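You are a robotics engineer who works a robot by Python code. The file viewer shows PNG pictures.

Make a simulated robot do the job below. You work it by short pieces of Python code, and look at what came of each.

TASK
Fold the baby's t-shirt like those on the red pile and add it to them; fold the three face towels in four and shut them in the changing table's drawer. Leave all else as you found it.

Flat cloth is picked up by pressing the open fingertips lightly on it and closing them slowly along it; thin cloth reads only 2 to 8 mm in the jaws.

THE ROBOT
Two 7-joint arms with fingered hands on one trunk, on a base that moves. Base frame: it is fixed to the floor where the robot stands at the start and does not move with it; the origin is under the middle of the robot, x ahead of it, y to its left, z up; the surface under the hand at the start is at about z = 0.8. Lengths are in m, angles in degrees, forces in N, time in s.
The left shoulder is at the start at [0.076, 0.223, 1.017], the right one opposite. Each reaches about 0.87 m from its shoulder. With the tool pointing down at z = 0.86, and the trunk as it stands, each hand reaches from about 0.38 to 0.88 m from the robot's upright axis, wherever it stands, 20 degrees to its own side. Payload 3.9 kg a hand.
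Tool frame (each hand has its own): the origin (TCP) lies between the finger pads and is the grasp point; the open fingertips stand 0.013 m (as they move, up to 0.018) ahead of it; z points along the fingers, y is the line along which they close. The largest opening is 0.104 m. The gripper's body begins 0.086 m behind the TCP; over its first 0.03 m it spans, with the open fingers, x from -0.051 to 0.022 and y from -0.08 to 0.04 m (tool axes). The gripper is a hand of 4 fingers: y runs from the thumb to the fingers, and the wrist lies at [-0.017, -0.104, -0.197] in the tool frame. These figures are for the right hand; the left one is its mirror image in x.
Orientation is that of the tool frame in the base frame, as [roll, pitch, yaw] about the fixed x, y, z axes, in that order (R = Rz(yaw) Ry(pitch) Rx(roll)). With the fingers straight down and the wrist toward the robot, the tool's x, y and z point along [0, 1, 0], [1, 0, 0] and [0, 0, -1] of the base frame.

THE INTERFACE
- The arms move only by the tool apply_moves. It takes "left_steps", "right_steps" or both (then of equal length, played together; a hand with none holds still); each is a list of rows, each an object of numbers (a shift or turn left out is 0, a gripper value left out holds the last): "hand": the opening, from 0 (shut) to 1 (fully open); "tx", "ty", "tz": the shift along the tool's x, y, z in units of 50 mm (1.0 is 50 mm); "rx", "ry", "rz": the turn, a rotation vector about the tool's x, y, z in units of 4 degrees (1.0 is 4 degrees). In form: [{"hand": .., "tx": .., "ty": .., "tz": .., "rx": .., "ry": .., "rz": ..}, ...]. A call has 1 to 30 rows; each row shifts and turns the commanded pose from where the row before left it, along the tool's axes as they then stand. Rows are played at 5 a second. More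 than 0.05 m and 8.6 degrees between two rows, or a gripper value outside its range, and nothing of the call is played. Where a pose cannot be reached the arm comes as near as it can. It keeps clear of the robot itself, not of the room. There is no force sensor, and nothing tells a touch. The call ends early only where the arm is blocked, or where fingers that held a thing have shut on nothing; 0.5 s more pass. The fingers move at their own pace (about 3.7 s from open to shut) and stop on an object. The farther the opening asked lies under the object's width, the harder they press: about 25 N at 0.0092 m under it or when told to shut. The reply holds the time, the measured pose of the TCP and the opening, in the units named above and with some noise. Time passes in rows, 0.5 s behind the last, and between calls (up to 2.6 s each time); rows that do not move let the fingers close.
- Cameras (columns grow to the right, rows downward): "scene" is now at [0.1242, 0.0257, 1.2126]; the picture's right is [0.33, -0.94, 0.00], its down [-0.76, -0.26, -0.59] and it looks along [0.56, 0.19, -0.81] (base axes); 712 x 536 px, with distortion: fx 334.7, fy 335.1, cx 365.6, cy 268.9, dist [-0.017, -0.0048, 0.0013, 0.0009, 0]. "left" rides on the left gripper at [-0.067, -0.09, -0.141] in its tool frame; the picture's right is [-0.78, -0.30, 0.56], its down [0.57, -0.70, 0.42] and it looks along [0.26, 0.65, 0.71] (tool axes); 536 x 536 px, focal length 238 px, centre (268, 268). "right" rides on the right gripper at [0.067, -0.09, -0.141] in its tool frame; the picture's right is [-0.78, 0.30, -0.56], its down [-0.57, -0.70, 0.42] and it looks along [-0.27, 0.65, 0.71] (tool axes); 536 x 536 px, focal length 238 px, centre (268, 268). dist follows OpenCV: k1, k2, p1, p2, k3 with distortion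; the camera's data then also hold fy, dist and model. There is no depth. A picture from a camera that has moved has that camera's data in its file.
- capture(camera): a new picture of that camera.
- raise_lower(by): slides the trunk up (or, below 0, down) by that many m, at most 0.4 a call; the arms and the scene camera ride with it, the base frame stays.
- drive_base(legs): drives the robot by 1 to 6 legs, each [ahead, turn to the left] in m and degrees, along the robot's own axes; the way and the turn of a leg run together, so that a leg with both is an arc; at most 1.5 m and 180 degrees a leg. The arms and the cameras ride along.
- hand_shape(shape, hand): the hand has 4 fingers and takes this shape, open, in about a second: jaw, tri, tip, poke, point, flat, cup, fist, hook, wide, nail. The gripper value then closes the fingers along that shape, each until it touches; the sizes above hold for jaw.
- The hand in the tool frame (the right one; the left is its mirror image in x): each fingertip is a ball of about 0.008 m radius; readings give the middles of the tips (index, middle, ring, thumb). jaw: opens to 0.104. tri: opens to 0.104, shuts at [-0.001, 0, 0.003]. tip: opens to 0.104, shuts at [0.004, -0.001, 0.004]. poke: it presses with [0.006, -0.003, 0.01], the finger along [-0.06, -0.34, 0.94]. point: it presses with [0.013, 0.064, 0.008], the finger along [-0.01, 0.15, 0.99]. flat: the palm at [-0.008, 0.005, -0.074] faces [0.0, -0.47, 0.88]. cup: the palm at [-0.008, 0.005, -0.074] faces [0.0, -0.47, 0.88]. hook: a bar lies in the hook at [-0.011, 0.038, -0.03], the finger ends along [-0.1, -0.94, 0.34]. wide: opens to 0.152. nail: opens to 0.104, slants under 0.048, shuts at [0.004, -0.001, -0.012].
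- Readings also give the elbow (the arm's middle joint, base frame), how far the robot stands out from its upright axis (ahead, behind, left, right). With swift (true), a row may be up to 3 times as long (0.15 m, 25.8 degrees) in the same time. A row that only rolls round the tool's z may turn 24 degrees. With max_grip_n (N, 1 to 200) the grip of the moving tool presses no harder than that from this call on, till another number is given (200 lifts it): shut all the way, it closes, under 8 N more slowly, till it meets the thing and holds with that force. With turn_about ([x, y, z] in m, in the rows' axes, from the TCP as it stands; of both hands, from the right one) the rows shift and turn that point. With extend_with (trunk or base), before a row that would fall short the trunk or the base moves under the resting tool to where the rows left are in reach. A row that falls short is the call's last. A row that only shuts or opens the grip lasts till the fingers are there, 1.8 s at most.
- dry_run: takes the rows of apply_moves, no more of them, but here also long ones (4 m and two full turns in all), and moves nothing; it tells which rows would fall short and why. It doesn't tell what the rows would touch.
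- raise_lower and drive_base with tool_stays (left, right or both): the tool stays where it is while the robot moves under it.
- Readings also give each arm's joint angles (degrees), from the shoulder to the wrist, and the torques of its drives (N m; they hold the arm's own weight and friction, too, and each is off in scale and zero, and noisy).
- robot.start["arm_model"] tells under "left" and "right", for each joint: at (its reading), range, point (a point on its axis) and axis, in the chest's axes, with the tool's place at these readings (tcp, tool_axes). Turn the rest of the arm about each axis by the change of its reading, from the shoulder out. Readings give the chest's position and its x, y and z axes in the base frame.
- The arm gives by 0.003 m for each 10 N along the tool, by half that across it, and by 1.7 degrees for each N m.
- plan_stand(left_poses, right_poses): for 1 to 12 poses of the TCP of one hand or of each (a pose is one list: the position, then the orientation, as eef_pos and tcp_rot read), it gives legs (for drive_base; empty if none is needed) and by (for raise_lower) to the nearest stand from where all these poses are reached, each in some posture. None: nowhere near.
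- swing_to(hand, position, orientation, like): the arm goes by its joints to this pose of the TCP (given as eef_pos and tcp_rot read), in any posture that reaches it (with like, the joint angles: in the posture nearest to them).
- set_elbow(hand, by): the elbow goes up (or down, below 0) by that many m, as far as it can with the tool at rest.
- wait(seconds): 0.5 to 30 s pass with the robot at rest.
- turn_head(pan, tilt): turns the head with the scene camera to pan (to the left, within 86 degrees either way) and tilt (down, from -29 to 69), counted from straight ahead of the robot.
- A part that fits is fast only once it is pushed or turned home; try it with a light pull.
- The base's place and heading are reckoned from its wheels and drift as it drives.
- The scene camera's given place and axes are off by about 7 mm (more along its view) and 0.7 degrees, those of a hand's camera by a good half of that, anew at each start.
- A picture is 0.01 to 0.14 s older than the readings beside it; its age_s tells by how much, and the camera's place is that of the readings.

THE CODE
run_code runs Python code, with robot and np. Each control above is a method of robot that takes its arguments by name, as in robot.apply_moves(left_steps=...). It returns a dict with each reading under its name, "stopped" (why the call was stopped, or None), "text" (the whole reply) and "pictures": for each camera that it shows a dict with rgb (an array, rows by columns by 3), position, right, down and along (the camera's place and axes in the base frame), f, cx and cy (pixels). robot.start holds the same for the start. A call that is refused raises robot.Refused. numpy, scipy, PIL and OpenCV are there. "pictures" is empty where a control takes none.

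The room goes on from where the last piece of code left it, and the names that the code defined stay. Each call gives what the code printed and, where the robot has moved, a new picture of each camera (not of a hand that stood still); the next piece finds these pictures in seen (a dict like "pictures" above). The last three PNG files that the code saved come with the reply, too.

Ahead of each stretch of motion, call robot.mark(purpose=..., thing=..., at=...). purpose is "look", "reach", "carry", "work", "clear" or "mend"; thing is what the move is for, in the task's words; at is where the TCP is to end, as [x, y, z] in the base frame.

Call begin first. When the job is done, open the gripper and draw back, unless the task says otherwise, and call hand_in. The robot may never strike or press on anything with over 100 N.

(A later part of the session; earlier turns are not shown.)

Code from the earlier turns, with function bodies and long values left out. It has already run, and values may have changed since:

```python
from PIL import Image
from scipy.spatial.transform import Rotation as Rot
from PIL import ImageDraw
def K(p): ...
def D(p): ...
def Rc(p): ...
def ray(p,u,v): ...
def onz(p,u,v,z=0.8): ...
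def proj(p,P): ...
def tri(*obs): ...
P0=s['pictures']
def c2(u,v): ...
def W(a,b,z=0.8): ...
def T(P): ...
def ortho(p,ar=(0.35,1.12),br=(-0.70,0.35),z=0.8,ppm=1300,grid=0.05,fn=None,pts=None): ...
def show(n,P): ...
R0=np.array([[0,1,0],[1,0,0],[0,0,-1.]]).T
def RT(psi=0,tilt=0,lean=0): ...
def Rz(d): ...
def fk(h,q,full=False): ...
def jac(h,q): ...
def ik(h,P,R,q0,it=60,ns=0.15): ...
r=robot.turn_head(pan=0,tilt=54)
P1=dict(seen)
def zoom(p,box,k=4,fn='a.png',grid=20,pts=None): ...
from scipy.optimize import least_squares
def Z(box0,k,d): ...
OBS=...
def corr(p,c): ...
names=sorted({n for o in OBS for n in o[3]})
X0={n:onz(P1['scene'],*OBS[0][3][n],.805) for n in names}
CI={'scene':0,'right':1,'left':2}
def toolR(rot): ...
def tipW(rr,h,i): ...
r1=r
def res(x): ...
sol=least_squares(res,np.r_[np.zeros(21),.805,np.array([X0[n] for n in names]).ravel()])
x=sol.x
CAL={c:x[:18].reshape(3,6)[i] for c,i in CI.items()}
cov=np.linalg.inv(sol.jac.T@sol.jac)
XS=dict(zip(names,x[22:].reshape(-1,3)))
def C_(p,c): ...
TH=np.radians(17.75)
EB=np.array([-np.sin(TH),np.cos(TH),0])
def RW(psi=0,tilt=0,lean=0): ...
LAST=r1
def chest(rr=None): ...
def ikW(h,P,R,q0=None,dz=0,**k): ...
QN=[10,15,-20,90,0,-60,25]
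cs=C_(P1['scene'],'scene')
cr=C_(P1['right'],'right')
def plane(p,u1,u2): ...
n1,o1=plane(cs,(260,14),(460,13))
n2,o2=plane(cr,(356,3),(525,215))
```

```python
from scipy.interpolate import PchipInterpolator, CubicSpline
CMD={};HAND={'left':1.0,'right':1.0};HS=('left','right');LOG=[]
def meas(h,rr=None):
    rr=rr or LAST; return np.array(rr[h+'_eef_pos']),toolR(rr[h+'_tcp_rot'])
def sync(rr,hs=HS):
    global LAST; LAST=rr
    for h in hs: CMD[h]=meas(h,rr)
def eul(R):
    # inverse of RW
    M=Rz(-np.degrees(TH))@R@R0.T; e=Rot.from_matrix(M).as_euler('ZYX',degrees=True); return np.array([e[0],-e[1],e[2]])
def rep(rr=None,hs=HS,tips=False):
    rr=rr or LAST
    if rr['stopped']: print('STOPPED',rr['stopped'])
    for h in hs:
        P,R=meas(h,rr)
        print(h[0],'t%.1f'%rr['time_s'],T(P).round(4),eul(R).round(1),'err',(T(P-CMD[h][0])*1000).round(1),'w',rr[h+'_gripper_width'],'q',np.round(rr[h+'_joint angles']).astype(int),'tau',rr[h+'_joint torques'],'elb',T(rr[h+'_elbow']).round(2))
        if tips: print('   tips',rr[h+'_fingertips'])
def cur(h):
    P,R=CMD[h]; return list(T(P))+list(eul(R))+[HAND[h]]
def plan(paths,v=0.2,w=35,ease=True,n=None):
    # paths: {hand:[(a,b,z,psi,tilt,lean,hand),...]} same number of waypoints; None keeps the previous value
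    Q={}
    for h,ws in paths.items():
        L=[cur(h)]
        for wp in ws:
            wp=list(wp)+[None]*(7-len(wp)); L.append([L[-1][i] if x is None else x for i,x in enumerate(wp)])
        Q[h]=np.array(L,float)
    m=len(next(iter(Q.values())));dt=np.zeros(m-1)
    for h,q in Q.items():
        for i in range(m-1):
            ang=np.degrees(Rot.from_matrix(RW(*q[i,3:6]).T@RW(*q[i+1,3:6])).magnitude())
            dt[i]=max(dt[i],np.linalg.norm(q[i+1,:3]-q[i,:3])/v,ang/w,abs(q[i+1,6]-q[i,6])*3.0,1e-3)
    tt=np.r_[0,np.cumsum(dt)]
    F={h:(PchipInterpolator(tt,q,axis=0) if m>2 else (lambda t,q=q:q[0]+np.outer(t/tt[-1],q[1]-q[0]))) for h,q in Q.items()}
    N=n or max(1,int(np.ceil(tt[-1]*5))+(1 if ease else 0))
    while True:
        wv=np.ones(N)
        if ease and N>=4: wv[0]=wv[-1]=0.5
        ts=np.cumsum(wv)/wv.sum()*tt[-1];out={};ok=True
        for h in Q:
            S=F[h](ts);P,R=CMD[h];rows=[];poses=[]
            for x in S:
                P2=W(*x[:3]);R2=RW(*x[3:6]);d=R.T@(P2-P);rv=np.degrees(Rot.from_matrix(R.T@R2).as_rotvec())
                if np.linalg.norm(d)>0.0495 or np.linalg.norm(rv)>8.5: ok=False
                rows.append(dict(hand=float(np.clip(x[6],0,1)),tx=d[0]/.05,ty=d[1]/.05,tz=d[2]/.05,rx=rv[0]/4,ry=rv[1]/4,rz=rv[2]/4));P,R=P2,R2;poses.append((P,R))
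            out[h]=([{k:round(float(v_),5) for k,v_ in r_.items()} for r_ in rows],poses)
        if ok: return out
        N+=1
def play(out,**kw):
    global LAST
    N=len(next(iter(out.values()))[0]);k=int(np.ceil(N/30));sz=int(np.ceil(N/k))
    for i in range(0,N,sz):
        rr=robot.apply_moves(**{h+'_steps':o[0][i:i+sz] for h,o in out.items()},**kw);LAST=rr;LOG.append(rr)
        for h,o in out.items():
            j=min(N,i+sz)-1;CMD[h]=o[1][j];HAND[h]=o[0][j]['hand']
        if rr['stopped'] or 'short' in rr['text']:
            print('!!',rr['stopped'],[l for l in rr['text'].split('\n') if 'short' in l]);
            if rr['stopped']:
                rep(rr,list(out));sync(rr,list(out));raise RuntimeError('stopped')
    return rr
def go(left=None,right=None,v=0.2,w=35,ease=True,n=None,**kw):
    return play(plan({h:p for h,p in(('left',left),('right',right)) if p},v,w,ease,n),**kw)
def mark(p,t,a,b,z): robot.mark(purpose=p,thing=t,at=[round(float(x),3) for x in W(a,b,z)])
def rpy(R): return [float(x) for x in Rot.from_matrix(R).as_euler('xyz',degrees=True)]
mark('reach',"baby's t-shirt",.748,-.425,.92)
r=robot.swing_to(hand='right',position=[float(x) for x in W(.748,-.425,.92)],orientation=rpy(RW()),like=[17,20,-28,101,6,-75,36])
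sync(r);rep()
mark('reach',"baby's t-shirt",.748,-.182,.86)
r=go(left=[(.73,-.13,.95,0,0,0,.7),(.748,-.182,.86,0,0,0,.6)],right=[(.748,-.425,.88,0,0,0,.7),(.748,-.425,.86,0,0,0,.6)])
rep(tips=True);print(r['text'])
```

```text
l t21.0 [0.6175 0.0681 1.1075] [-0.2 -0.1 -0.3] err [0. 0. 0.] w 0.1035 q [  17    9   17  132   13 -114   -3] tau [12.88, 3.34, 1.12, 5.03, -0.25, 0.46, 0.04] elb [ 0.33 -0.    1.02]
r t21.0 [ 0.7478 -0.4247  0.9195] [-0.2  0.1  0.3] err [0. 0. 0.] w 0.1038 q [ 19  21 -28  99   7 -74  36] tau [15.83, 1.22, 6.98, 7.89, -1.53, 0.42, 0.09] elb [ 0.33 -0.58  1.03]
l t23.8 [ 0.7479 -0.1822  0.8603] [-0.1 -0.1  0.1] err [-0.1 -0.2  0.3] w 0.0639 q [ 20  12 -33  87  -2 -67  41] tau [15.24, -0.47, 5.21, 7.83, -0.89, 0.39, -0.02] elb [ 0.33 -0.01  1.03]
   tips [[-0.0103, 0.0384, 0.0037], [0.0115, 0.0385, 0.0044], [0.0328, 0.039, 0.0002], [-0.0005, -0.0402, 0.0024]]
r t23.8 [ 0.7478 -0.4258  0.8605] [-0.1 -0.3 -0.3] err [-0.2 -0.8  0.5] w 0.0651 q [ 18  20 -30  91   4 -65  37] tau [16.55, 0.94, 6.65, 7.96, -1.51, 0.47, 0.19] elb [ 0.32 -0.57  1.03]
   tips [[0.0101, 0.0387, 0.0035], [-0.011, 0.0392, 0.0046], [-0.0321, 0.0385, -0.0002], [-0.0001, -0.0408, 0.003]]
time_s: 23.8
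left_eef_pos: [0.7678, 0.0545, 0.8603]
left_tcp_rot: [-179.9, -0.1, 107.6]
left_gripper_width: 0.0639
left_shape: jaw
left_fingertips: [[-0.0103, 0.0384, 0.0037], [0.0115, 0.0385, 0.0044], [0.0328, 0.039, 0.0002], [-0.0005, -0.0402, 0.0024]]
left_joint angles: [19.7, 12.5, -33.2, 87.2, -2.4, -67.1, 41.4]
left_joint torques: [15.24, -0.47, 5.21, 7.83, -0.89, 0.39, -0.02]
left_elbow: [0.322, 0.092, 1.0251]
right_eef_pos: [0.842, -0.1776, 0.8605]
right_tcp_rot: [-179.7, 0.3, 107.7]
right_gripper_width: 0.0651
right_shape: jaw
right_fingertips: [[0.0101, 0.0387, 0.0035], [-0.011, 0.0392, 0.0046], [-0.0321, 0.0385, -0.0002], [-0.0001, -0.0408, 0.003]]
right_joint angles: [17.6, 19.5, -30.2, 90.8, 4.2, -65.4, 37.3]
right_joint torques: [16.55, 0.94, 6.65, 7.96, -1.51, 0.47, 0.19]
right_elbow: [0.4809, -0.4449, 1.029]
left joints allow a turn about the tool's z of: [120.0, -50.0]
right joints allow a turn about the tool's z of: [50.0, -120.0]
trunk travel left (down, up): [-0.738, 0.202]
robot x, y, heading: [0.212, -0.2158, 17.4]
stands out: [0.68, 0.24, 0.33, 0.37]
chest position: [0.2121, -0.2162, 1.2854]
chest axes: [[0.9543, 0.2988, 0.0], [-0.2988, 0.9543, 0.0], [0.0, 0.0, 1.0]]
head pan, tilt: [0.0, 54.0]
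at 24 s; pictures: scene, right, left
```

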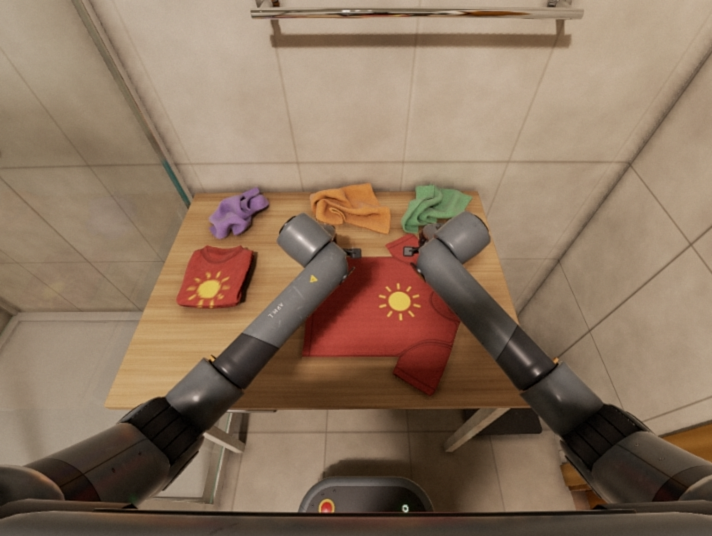

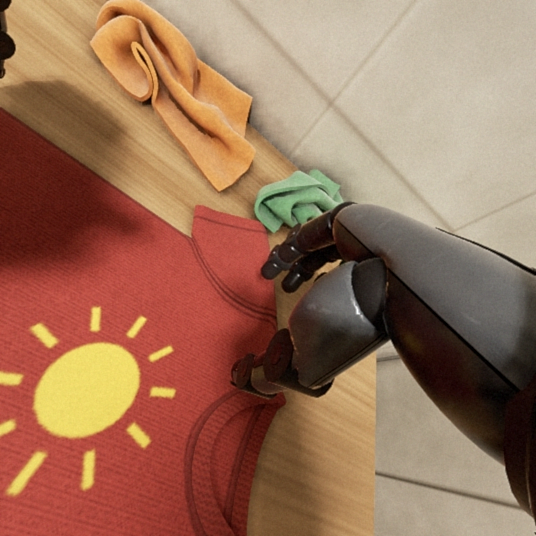

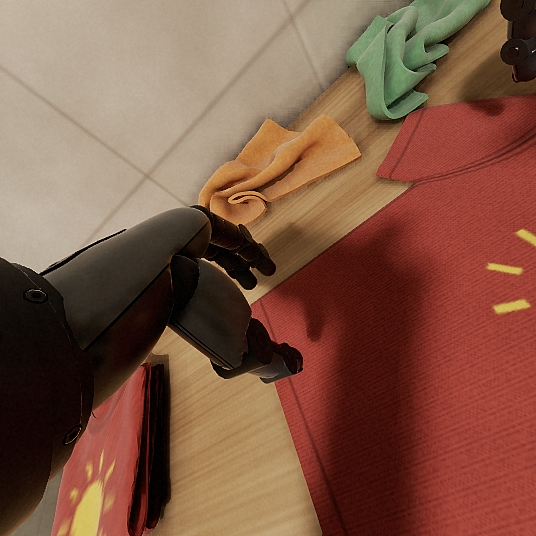

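```python
P2=dict(seen)
def force(h,rr,r0):
    c,A=chest(rr);_,_,J,_=jac(h,rr[h+'_joint angles']);dt=np.array(rr[h+'_joint torques'])-np.array(r0[h+'_joint torques'])
    F=-np.linalg.lstsq(J[:3].T,dt,rcond=None)[0];return T(A@F).round(1)
mark('reach',"baby's t-shirt",.748,-.182,.816)
r0=go(left=[(.748,-.182,.827,0,-1,0)],right=[(.748,-.425,.827,0,-1,0)],v=.08);rep(tips=True)
z={h:.827 for h in HS};done=set()
for i in range(7):
    mv={}
    for h in HS:
        if h not in done: z[h]-=0.0025; mv[h]=[(None,None,z[h])]
    if not mv: break
    r=go(**mv,n=1);rep(tips=True)
    for h in HS:
        F=force(h,r,r0);print('   F',h,F)
        if F[2]>4: done.add(h)
    if min(z.values())<0.8125: break
```

```text
l t25.1 [ 0.7483 -0.1816  0.8275] [-0.  -1.1  0.1] err [0.3 0.4 0.5] w 0.0639 q [ 20  13 -35  82  -2 -63  44] tau [15.47, -1.5, 5.13, 8.22, -1.05, 0.32, 0.08] elb [ 0.34 -0.01  1.03]
   tips [[-0.0103, 0.0384, 0.0037], [0.0115, 0.0385, 0.0044], [0.0328, 0.039, 0.0002], [-0.0005, -0.0402, 0.0024]]
r t25.1 [ 0.7481 -0.4257  0.827 ] [-0.1 -0.8 -0.3] err [ 0.1 -0.7  0. ] w 0.0651 q [ 17  18 -31  85   3 -61  38] tau [15.79, 0.87, 6.51, 8.06, -1.42, 0.44, 0.1] elb [ 0.32 -0.56  1.03]
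   tips [[0.0101, 0.0387, 0.0035], [-0.011, 0.0392, 0.0046], [-0.0321, 0.0385, -0.0002], [-0.0001, -0.0408, 0.003]]
l t25.6 [ 0.7488 -0.1816  0.8249] [-0.  -1.1 -0. ] err [0.8 0.4 0.4] w 0.0639 q [ 20  13 -35  82  -2 -62  44] tau [16.01, -1.37, 5.13, 7.71, -1.03, 0.37, 0.14] elb [ 0.34 -0.01  1.03]
   tips [[-0.0103, 0.0384, 0.0037], [0.0115, 0.0385, 0.0044], [0.0328, 0.039, 0.0002], [-0.0005, -0.0402, 0.0024]]
r t25.6 [ 0.748  -0.4262  0.8246] [-0.1 -1.3 -0.3] err [-0.  -1.2  0.1] w 0.0651 q [ 18  18 -31  85   4 -61  38] tau [16.12, 0.03, 6.2, 8.07, -1.59, 0.54, 0.19] elb [ 0.32 -0.57  1.03]
   tips [[0.0101, 0.0387, 0.0035], [-0.011, 0.0392, 0.0046], [-0.0321, 0.0385, -0.0002], [-0.0001, -0.0408, 0.003]]
   F left [-3.   0.5  1.9]
   F right [-1.4 -1.3  1. ]
l t26.2 [ 0.7487 -0.1814  0.822 ] [-0.  -1.1 -0. ] err [ 0.7  0.6 -0. ] w 0.0639 q [ 20  13 -35  81  -2 -62  44] tau [15.97, -1.38, 4.6, 7.17, -1.02, 0.37, 0.06] elb [ 0.34 -0.01  1.03]
   tips [[-0.0103, 0.0384, 0.0037], [0.0115, 0.0385, 0.0044], [0.0328, 0.039, 0.0002], [-0.0005, -0.0402, 0.0024]]
r t26.2 [ 0.7478 -0.4263  0.8222] [-0.1 -1.3 -0.3] err [-0.2 -1.3  0.2] w 0.0651 q [ 18  18 -31  84   3 -60  38] tau [16.33, 0.36, 6.33, 8.07, -1.53, 0.44, 0.13] elb [ 0.32 -0.56  1.03]
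   tips [[0.0101, 0.0387, 0.0035], [-0.011, 0.0392, 0.0046], [-0.0321, 0.0385, -0.0002], [-0.0001, -0.0408, 0.003]]
   F left [-4.5  1.2  3.9]
   F right [-1.4 -0.8  0.6]
l t26.7 [ 0.7486 -0.1816  0.8199] [-0.  -1.1 -0. ] err [0.6 0.4 0.4] w 0.0639 q [ 20  13 -36  81  -2 -62  44] tau [16.69, -0.89, 4.94, 7.32, -0.9, 0.39, 0.05] elb [ 0.34 -0.01  1.03]
   tips [[-0.0103, 0.0384, 0.0037], [0.0115, 0.0385, 0.0044], [0.0328, 0.039, 0.0002], [-0.0005, -0.0402, 0.0024]]
r t26.7 [ 0.748  -0.4262  0.8202] [-0.1 -1.3 -0.3] err [-0.  -1.2  0.7] w 0.0651 q [ 18  18 -31  84   3 -60  38] tau [16.31, 0.15, 5.92, 7.73, -1.54, 0.5, 0.17] elb [ 0.32 -0.56  1.03]
   tips [[0.0101, 0.0387, 0.0035], [-0.011, 0.0392, 0.0046], [-0.0321, 0.0385, -0.0002], [-0.0001, -0.0408, 0.003]]
   F left [-5.5  0.7  3.4]
   F right [-2.7 -1.5  2.2]
l t27.3 [ 0.7486 -0.1815  0.817 ] [-0.  -1.1 -0. ] err [ 0.6  0.5 -0. ] w 0.0639 q [ 20  13 -36  80  -2 -61  44] tau [16.71, -1.0, 4.8, 7.32, -0.92, 0.33, 0.03] elb [ 0.34 -0.01  1.03]
   tips [[-0.0103, 0.0384, 0.0037], [0.0115, 0.0385, 0.0044], [0.0328, 0.039, 0.0002], [-0.0005, -0.0402, 0.0024]]
r t27.3 [ 0.748  -0.4259  0.818 ] [-0.1 -1.3 -0.3] err [-0.  -0.9  1. ] w 0.0651 q [ 18  18 -31  84   3 -60  38] tau [16.59, 0.3, 6.11, 7.77, -1.52, 0.49, 0.13] elb [ 0.32 -0.56  1.03]
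   tips [[0.0101, 0.0387, 0.0035], [-0.011, 0.0392, 0.0046], [-0.0321, 0.0385, -0.0002], [-0.0001, -0.0408, 0.003]]
   F left [-5.4  0.9  3.4]
   F right [-3.1 -1.3  2. ]
l t27.9 [ 0.7486 -0.1817  0.8151] [-0. -1.  0.] err [0.6 0.3 0.6] w 0.0639 q [ 20  13 -36  80  -2 -61  44] tau [14.66, -0.93, 4.99, 7.31, -0.93, 0.32, 0.04] elb [ 0.34 -0.01  1.02]
   tips [[-0.0103, 0.0384, 0.0037], [0.0115, 0.0385, 0.0044], [0.0328, 0.039, 0.0002], [-0.0005, -0.0402, 0.0024]]
r t27.9 [ 0.7477 -0.4263  0.8145] [-0.1 -1.3 -0.3] err [-0.3 -1.3 -0. ] w 0.0651 q [ 18  18 -32  83   3 -59  38] tau [17.02, 0.18, 6.05, 7.68, -1.47, 0.52, 0.18] elb [ 0.32 -0.56  1.03]
   tips [[0.0101, 0.0387, 0.0035], [-0.011, 0.0392, 0.0046], [-0.0321, 0.0385, -0.0002], [-0.0001, -0.0408, 0.003]]
   F left [-1.2 -0.3  2.5]
   F right [-4.5 -1.7  2.7]
l t28.6 [ 0.7481 -0.1819  0.8146] [-0.  -0.7 -0. ] err [0.1 0.1 2.6] w 0.0633 q [ 20  13 -36  80  -3 -60  44] tau [12.99, -0.57, 3.73, 6.03, -0.52, 0.05, 0.06] elb [ 0.34 -0.01  1.02]
   tips [[-0.0103, 0.0384, 0.0037], [0.0115, 0.0385, 0.0044], [0.0328, 0.039, 0.0002], [-0.0005, -0.0402, 0.0024]]
r t28.6 [ 0.7479 -0.4262  0.8136] [-0.1 -1.1 -0.3] err [-0.1 -1.2  1.6] w 0.0645 q [ 18  18 -32  83   3 -59  38] tau [14.33, 0.27, 5.43, 7.35, -1.28, 0.32, 0.19] elb [ 0.32 -0.56  1.03]
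   tips [[0.0101, 0.0378, 0.004], [-0.011, 0.0392, 0.0046], [-0.0336, 0.0373, 0.0006], [-0.0001, -0.0408, 0.003]]
   F left [-0.8  0.   5.9]
   F right [ 0.8 -1.   2.4]
at 29 s; pictures: scene, right, left
```

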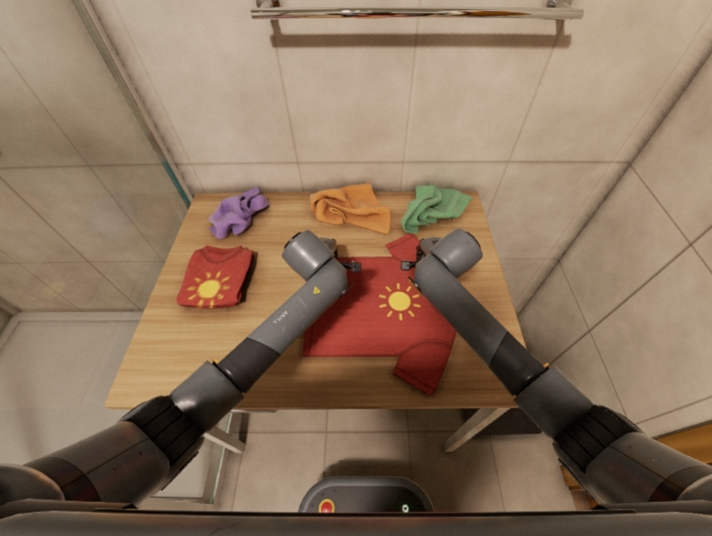

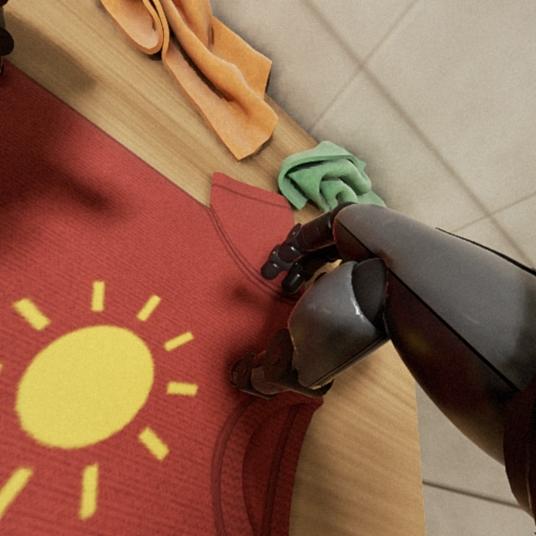

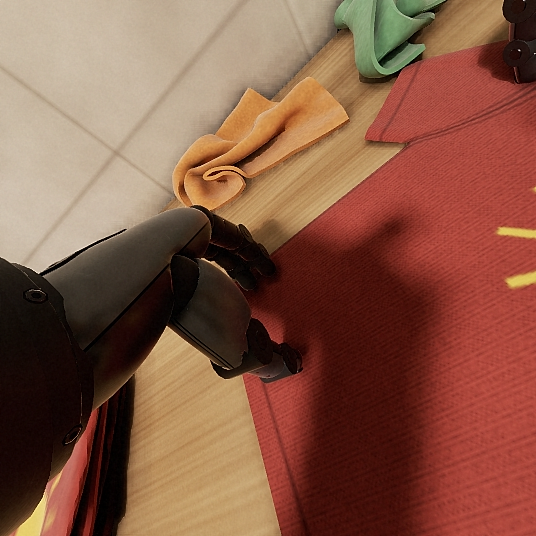

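```python
mark('reach',"baby's t-shirt",.748,-.182,.813)
r=go(left=[(None,None,.8128,None,None,None,0)],right=[(None,None,.812,None,None,None,0)],n=14,ease=False);rep(tips=True)
```

```text
l t35.2 [ 0.7482 -0.1823  0.8144] [-0. -1.  0.] err [ 0.2 -0.3  1.6] w 0.0078 q [ 20  13 -36  80  -2 -61  44] tau [14.98, -0.13, 4.95, 6.39, -0.89, 0.12, 0.0] elb [ 0.34 -0.01  1.02]
   tips [[-0.0078, 0.0106, 0.0038], [0.0114, 0.0112, 0.0025], [0.0302, 0.0067, -0.0011], [-0.0001, -0.0033, -0.0006]]
r t35.2 [ 0.7477 -0.4256  0.8129] [-0.1 -1.2 -0.3] err [-0.3 -0.6  0.9] w 0.0072 q [ 18  18 -32  83   3 -59  38] tau [15.7, 0.81, 6.25, 7.35, -1.46, 0.26, 0.13] elb [ 0.32 -0.56  1.03]
   tips [[0.0079, 0.0123, 0.0039], [-0.0118, 0.0111, 0.0034], [-0.03, 0.0083, -0.0009], [0.0018, -0.0011, -0.0016]]
at 35 s; pictures: scene, right, left
```

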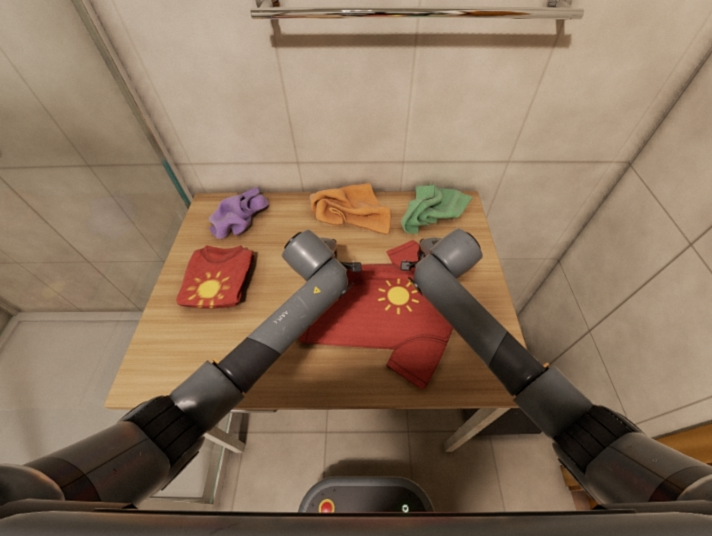

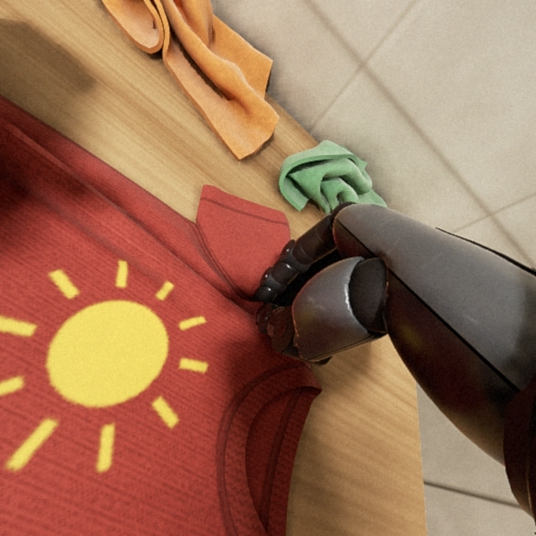

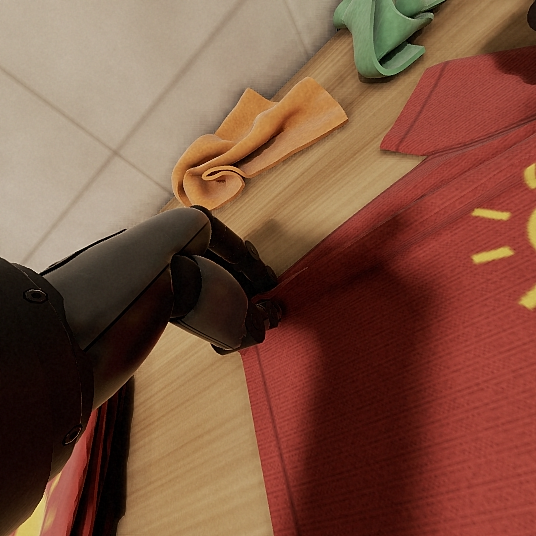

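```python
mark('work',"baby's t-shirt",.80,-.182,1.0)
r=go(left=[(.748,-.182,.86),(.79,-.182,1.0)],right=[(.748,-.425,.86),(.79,-.425,1.0)],v=.13);rep()
def pics(box=(200,130,560,430),k=3.5):
    p=robot.capture(camera='scene')['pictures']['scene'];zoom(p,box,k,'a.png');return p
p=pics()
```

```text
l t37.5 [ 0.7906 -0.1825  1.0014] [ 0.2 -1.1  0. ] err [ 0.6 -0.5  1.4] w 0.0057 q [ 35  14 -27  92   8 -85  37] tau [19.1, 0.42, 5.9, 7.32, -1.09, 0.38, 0.03] elb [ 0.4  -0.02  1.07]
r t37.5 [ 0.7899 -0.4246  1.0007] [-0.1 -1.3 -0.2] err [-0.1  0.4  0.7] w 0.0045 q [ 32  20 -24  95  14 -84  33] tau [20.89, 1.55, 7.76, 6.49, -1.58, 0.48, 0.1] elb [ 0.39 -0.57  1.07]
at 38 s; pictures: scene, right, left, a.png
```

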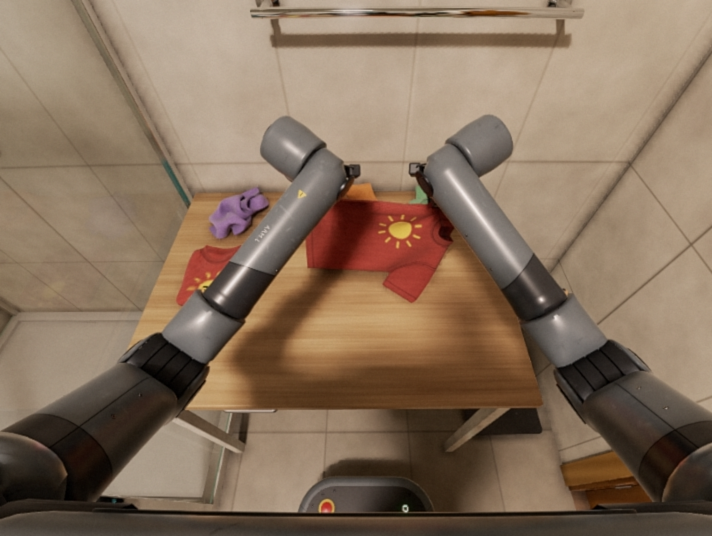

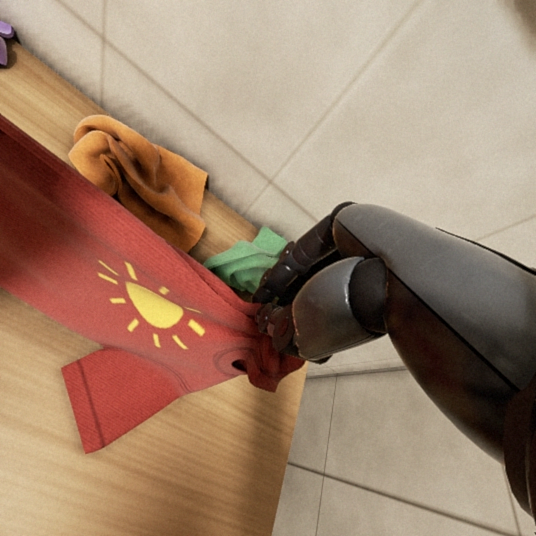

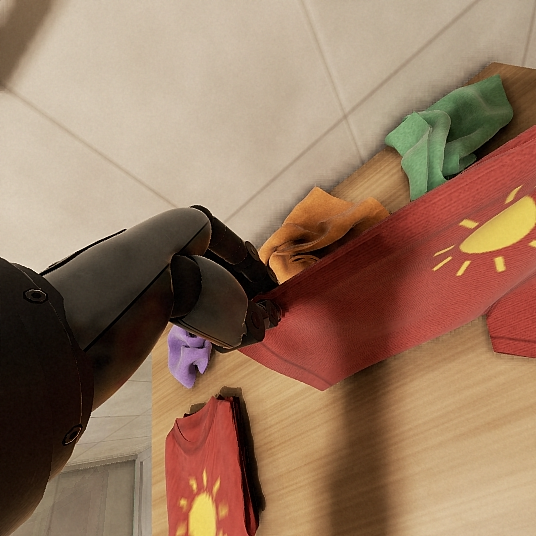

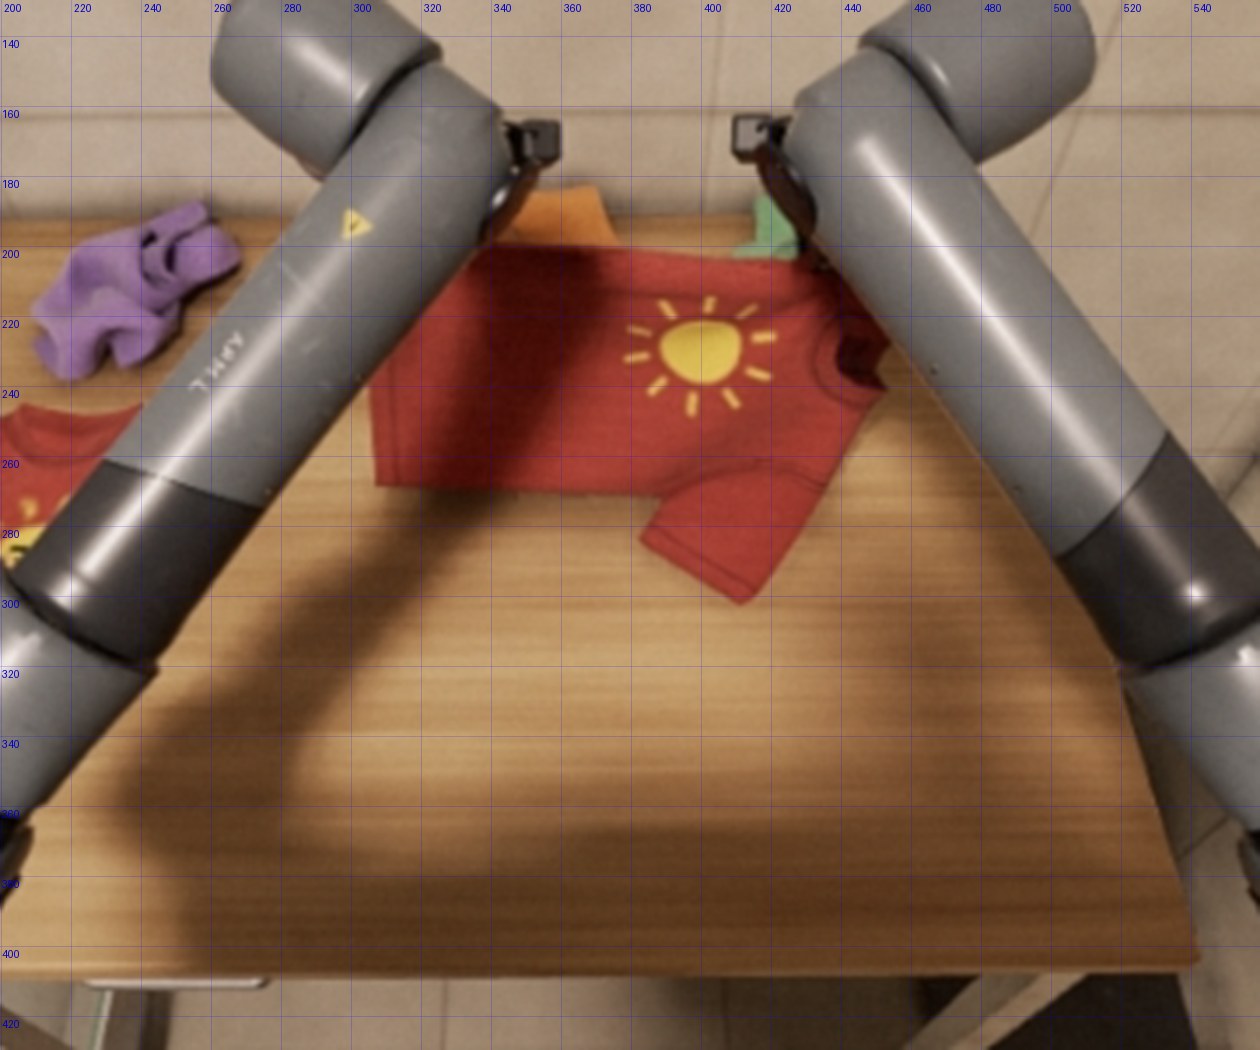

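```python
mark('work',"baby's t-shirt",.555,-.182,.835)
pth=[(.835,1.085,5),(.85,1.105,8),(.815,1.08,10),(.70,.975,15),(.585,.865,20),(.555,.835,20)]
r=go(left=[(a,-.182,z,0,t,0) for a,z,t in pth],right=[(a,-.425,z,0,t,0) for a,z,t in pth],v=.14);rep()
p=pics()
```

```text
l t43.1 [ 0.5553 -0.1822  0.8357] [-0.2 19.9  0.2] err [ 0.3 -0.2  0.7] w 0.0057 q [-19  25 -47 111 -51 -48  72] tau [3.31, -1.01, 2.63, 7.9, -0.86, -0.02, -0.04] elb [0.13 0.05 1.02]
r t43.1 [ 0.5543 -0.4261  0.8354] [ 0.4 19.8 -0.3] err [-0.7 -1.1  0.4] w 0.0042 q [-28  23 -35 114 -45 -36  60] tau [0.86, 0.45, 2.4, 8.98, -1.34, 0.17, 0.11] elb [ 0.08 -0.59  1.04]
at 44 s; pictures: scene, right, left, a.png
```

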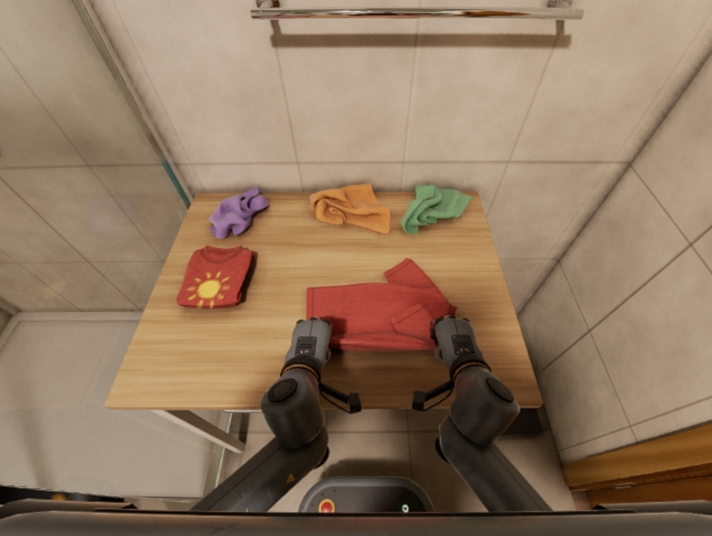

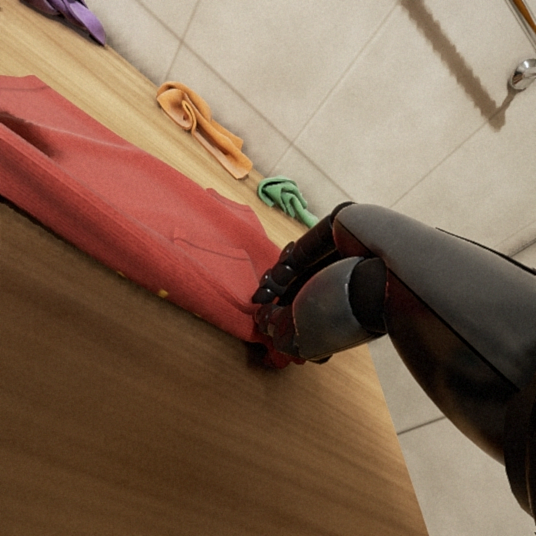

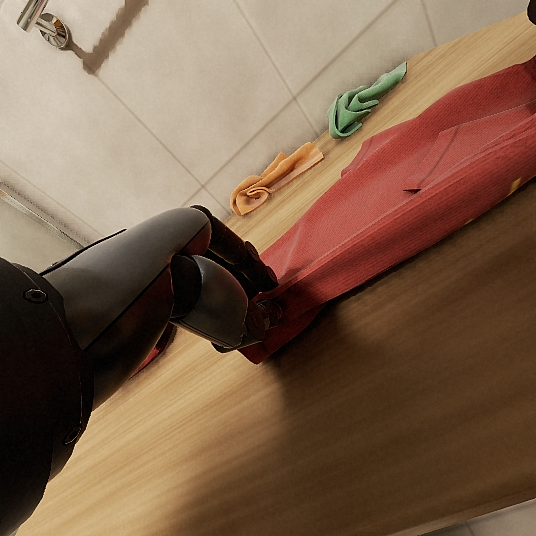

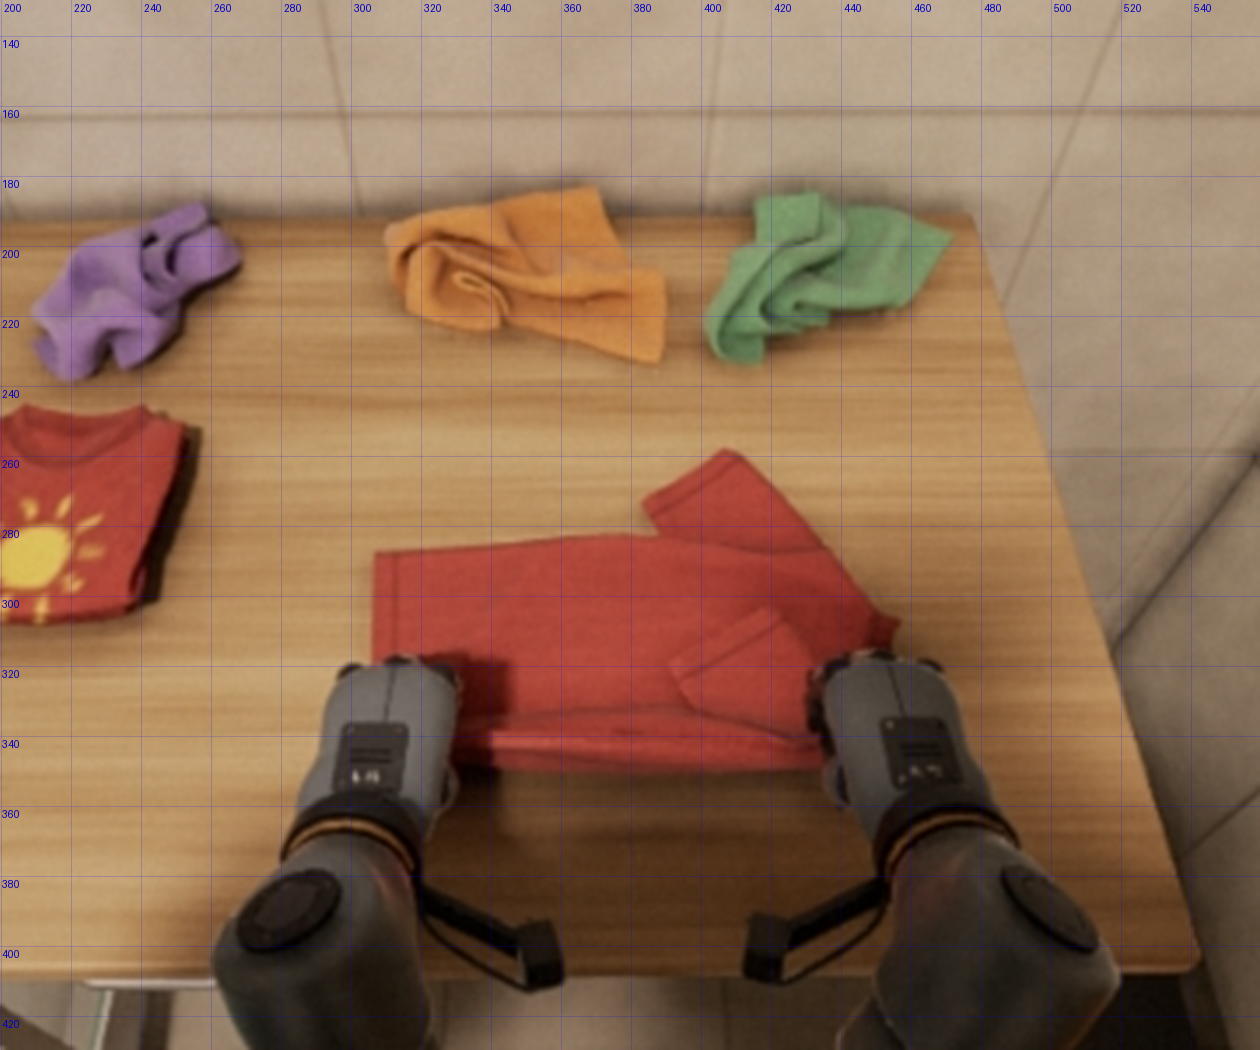

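```python
mark('clear',"baby's t-shirt",.535,-.17,.91)
r=go(left=[(.55,-.182,.828,0,20,0,0),(.545,-.182,.834,0,20,0,.33)],right=[(.55,-.425,.828,0,20,0,0),(.545,-.425,.834,0,20,0,.33)],v=.05,ease=False)
r=go(left=[(.535,-.18,.86,0,20,0,.4),(.53,-.165,.92,0,18,0,.4)],right=[(.535,-.427,.86,0,20,0,.4),(.53,-.43,.92,0,18,0,.4)],v=.12);rep()
def cap(c='scene'): return C_(robot.capture(camera=c)['pictures'][c],c)
p=cap();ortho(p,ar=(.45,.9),br=(-.58,-.05),z=.808,ppm=2400,grid=.02,fn='a.png')
```

```text
l t47.7 [ 0.5294 -0.1647  0.9213] [ 0.1 17.9 -0.1] err [-0.6  0.3  1.3] w 0.0411 q [-23  30 -47 131 -41 -60  59] tau [2.22, 0.05, 1.76, 8.22, -1.0, 0.19, 0.08] elb [0.11 0.07 1.04]
r t47.7 [ 0.5298 -0.4308  0.9217] [ 0.4 18.1 -0.1] err [-0.2 -0.8  1.7] w 0.0399 q [-31  30 -36 134 -35 -50  51] tau [-1.38, 0.67, 2.52, 8.42, -1.65, 0.52, 0.17] elb [ 0.07 -0.61  1.06]
at 48 s; pictures: scene, right, left, a.png
```

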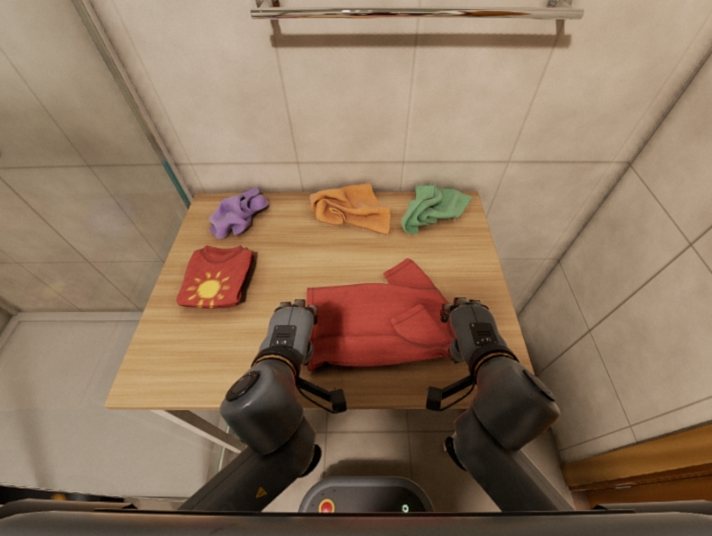

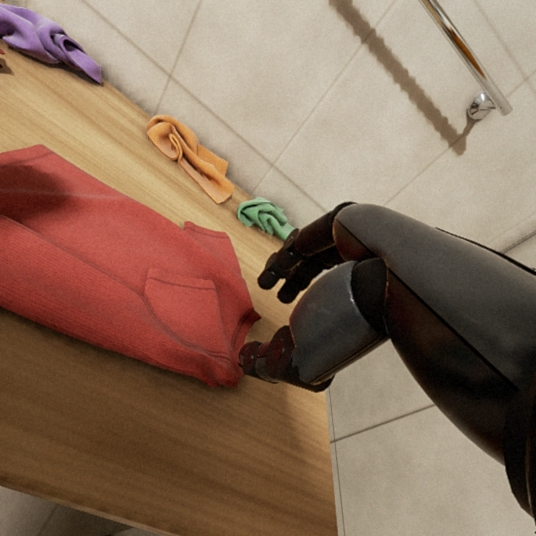

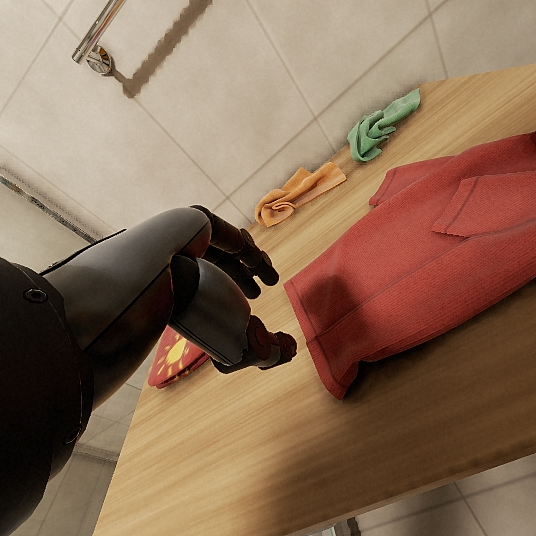

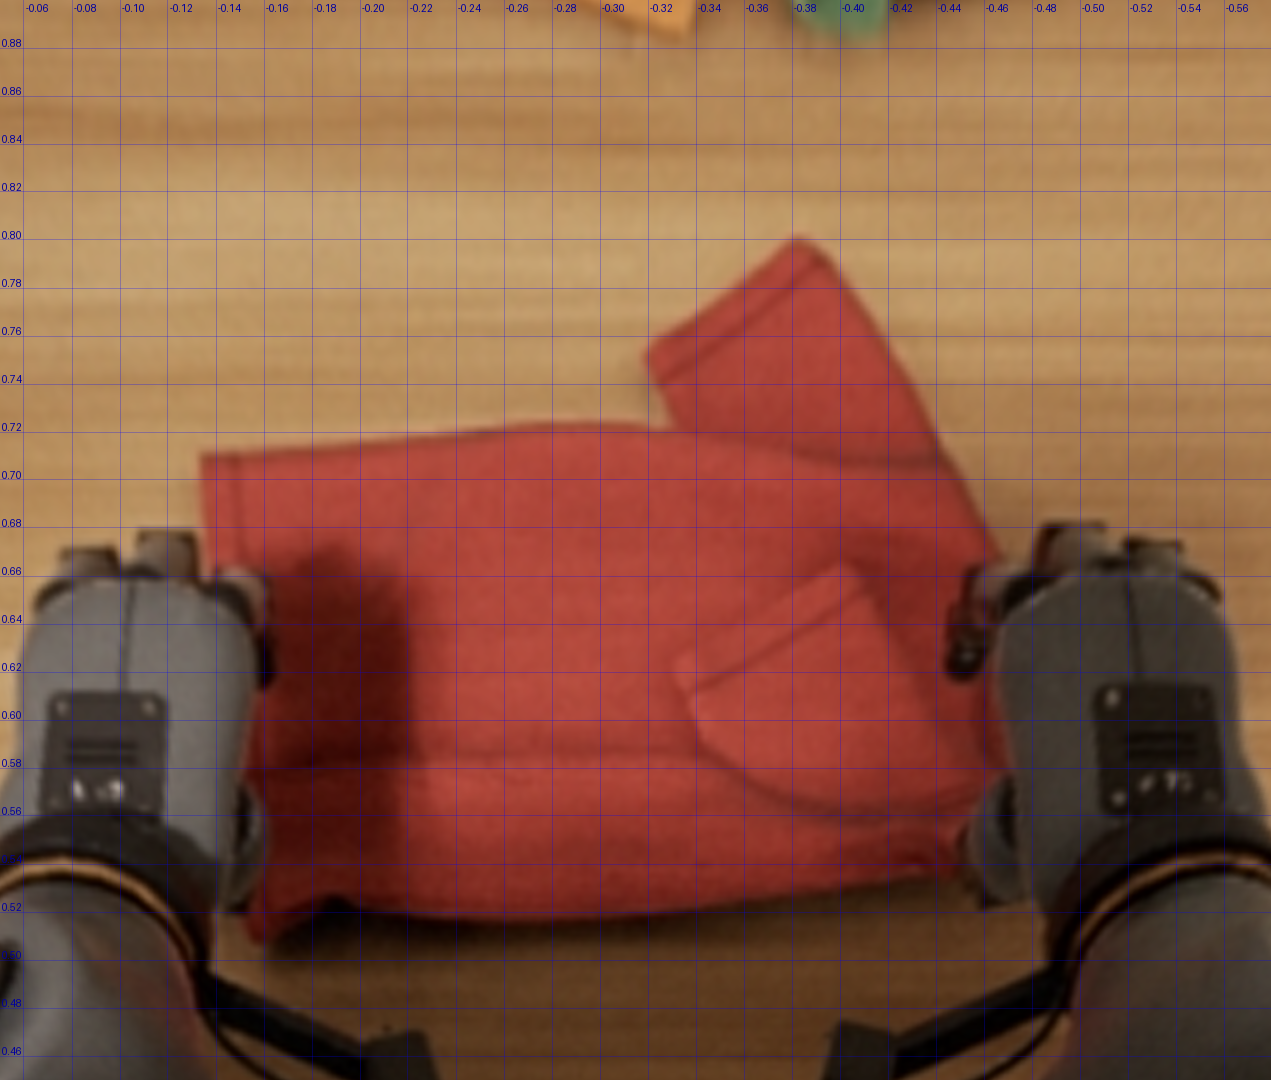

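```python
pL=cap('left');pR=cap('right')
zoom(pL,(260,110,536,420),3.6,'a.png',grid=0);zoom(pR,(0,120,280,410),3.6,'b.png',grid=0)
ortho(pR,ar=(.45,.9),br=(-.58,-.05),z=.81,ppm=2400,grid=.02,fn='c.png')
```

```text
at 48 s; pictures: a.png, b.png, c.png
```

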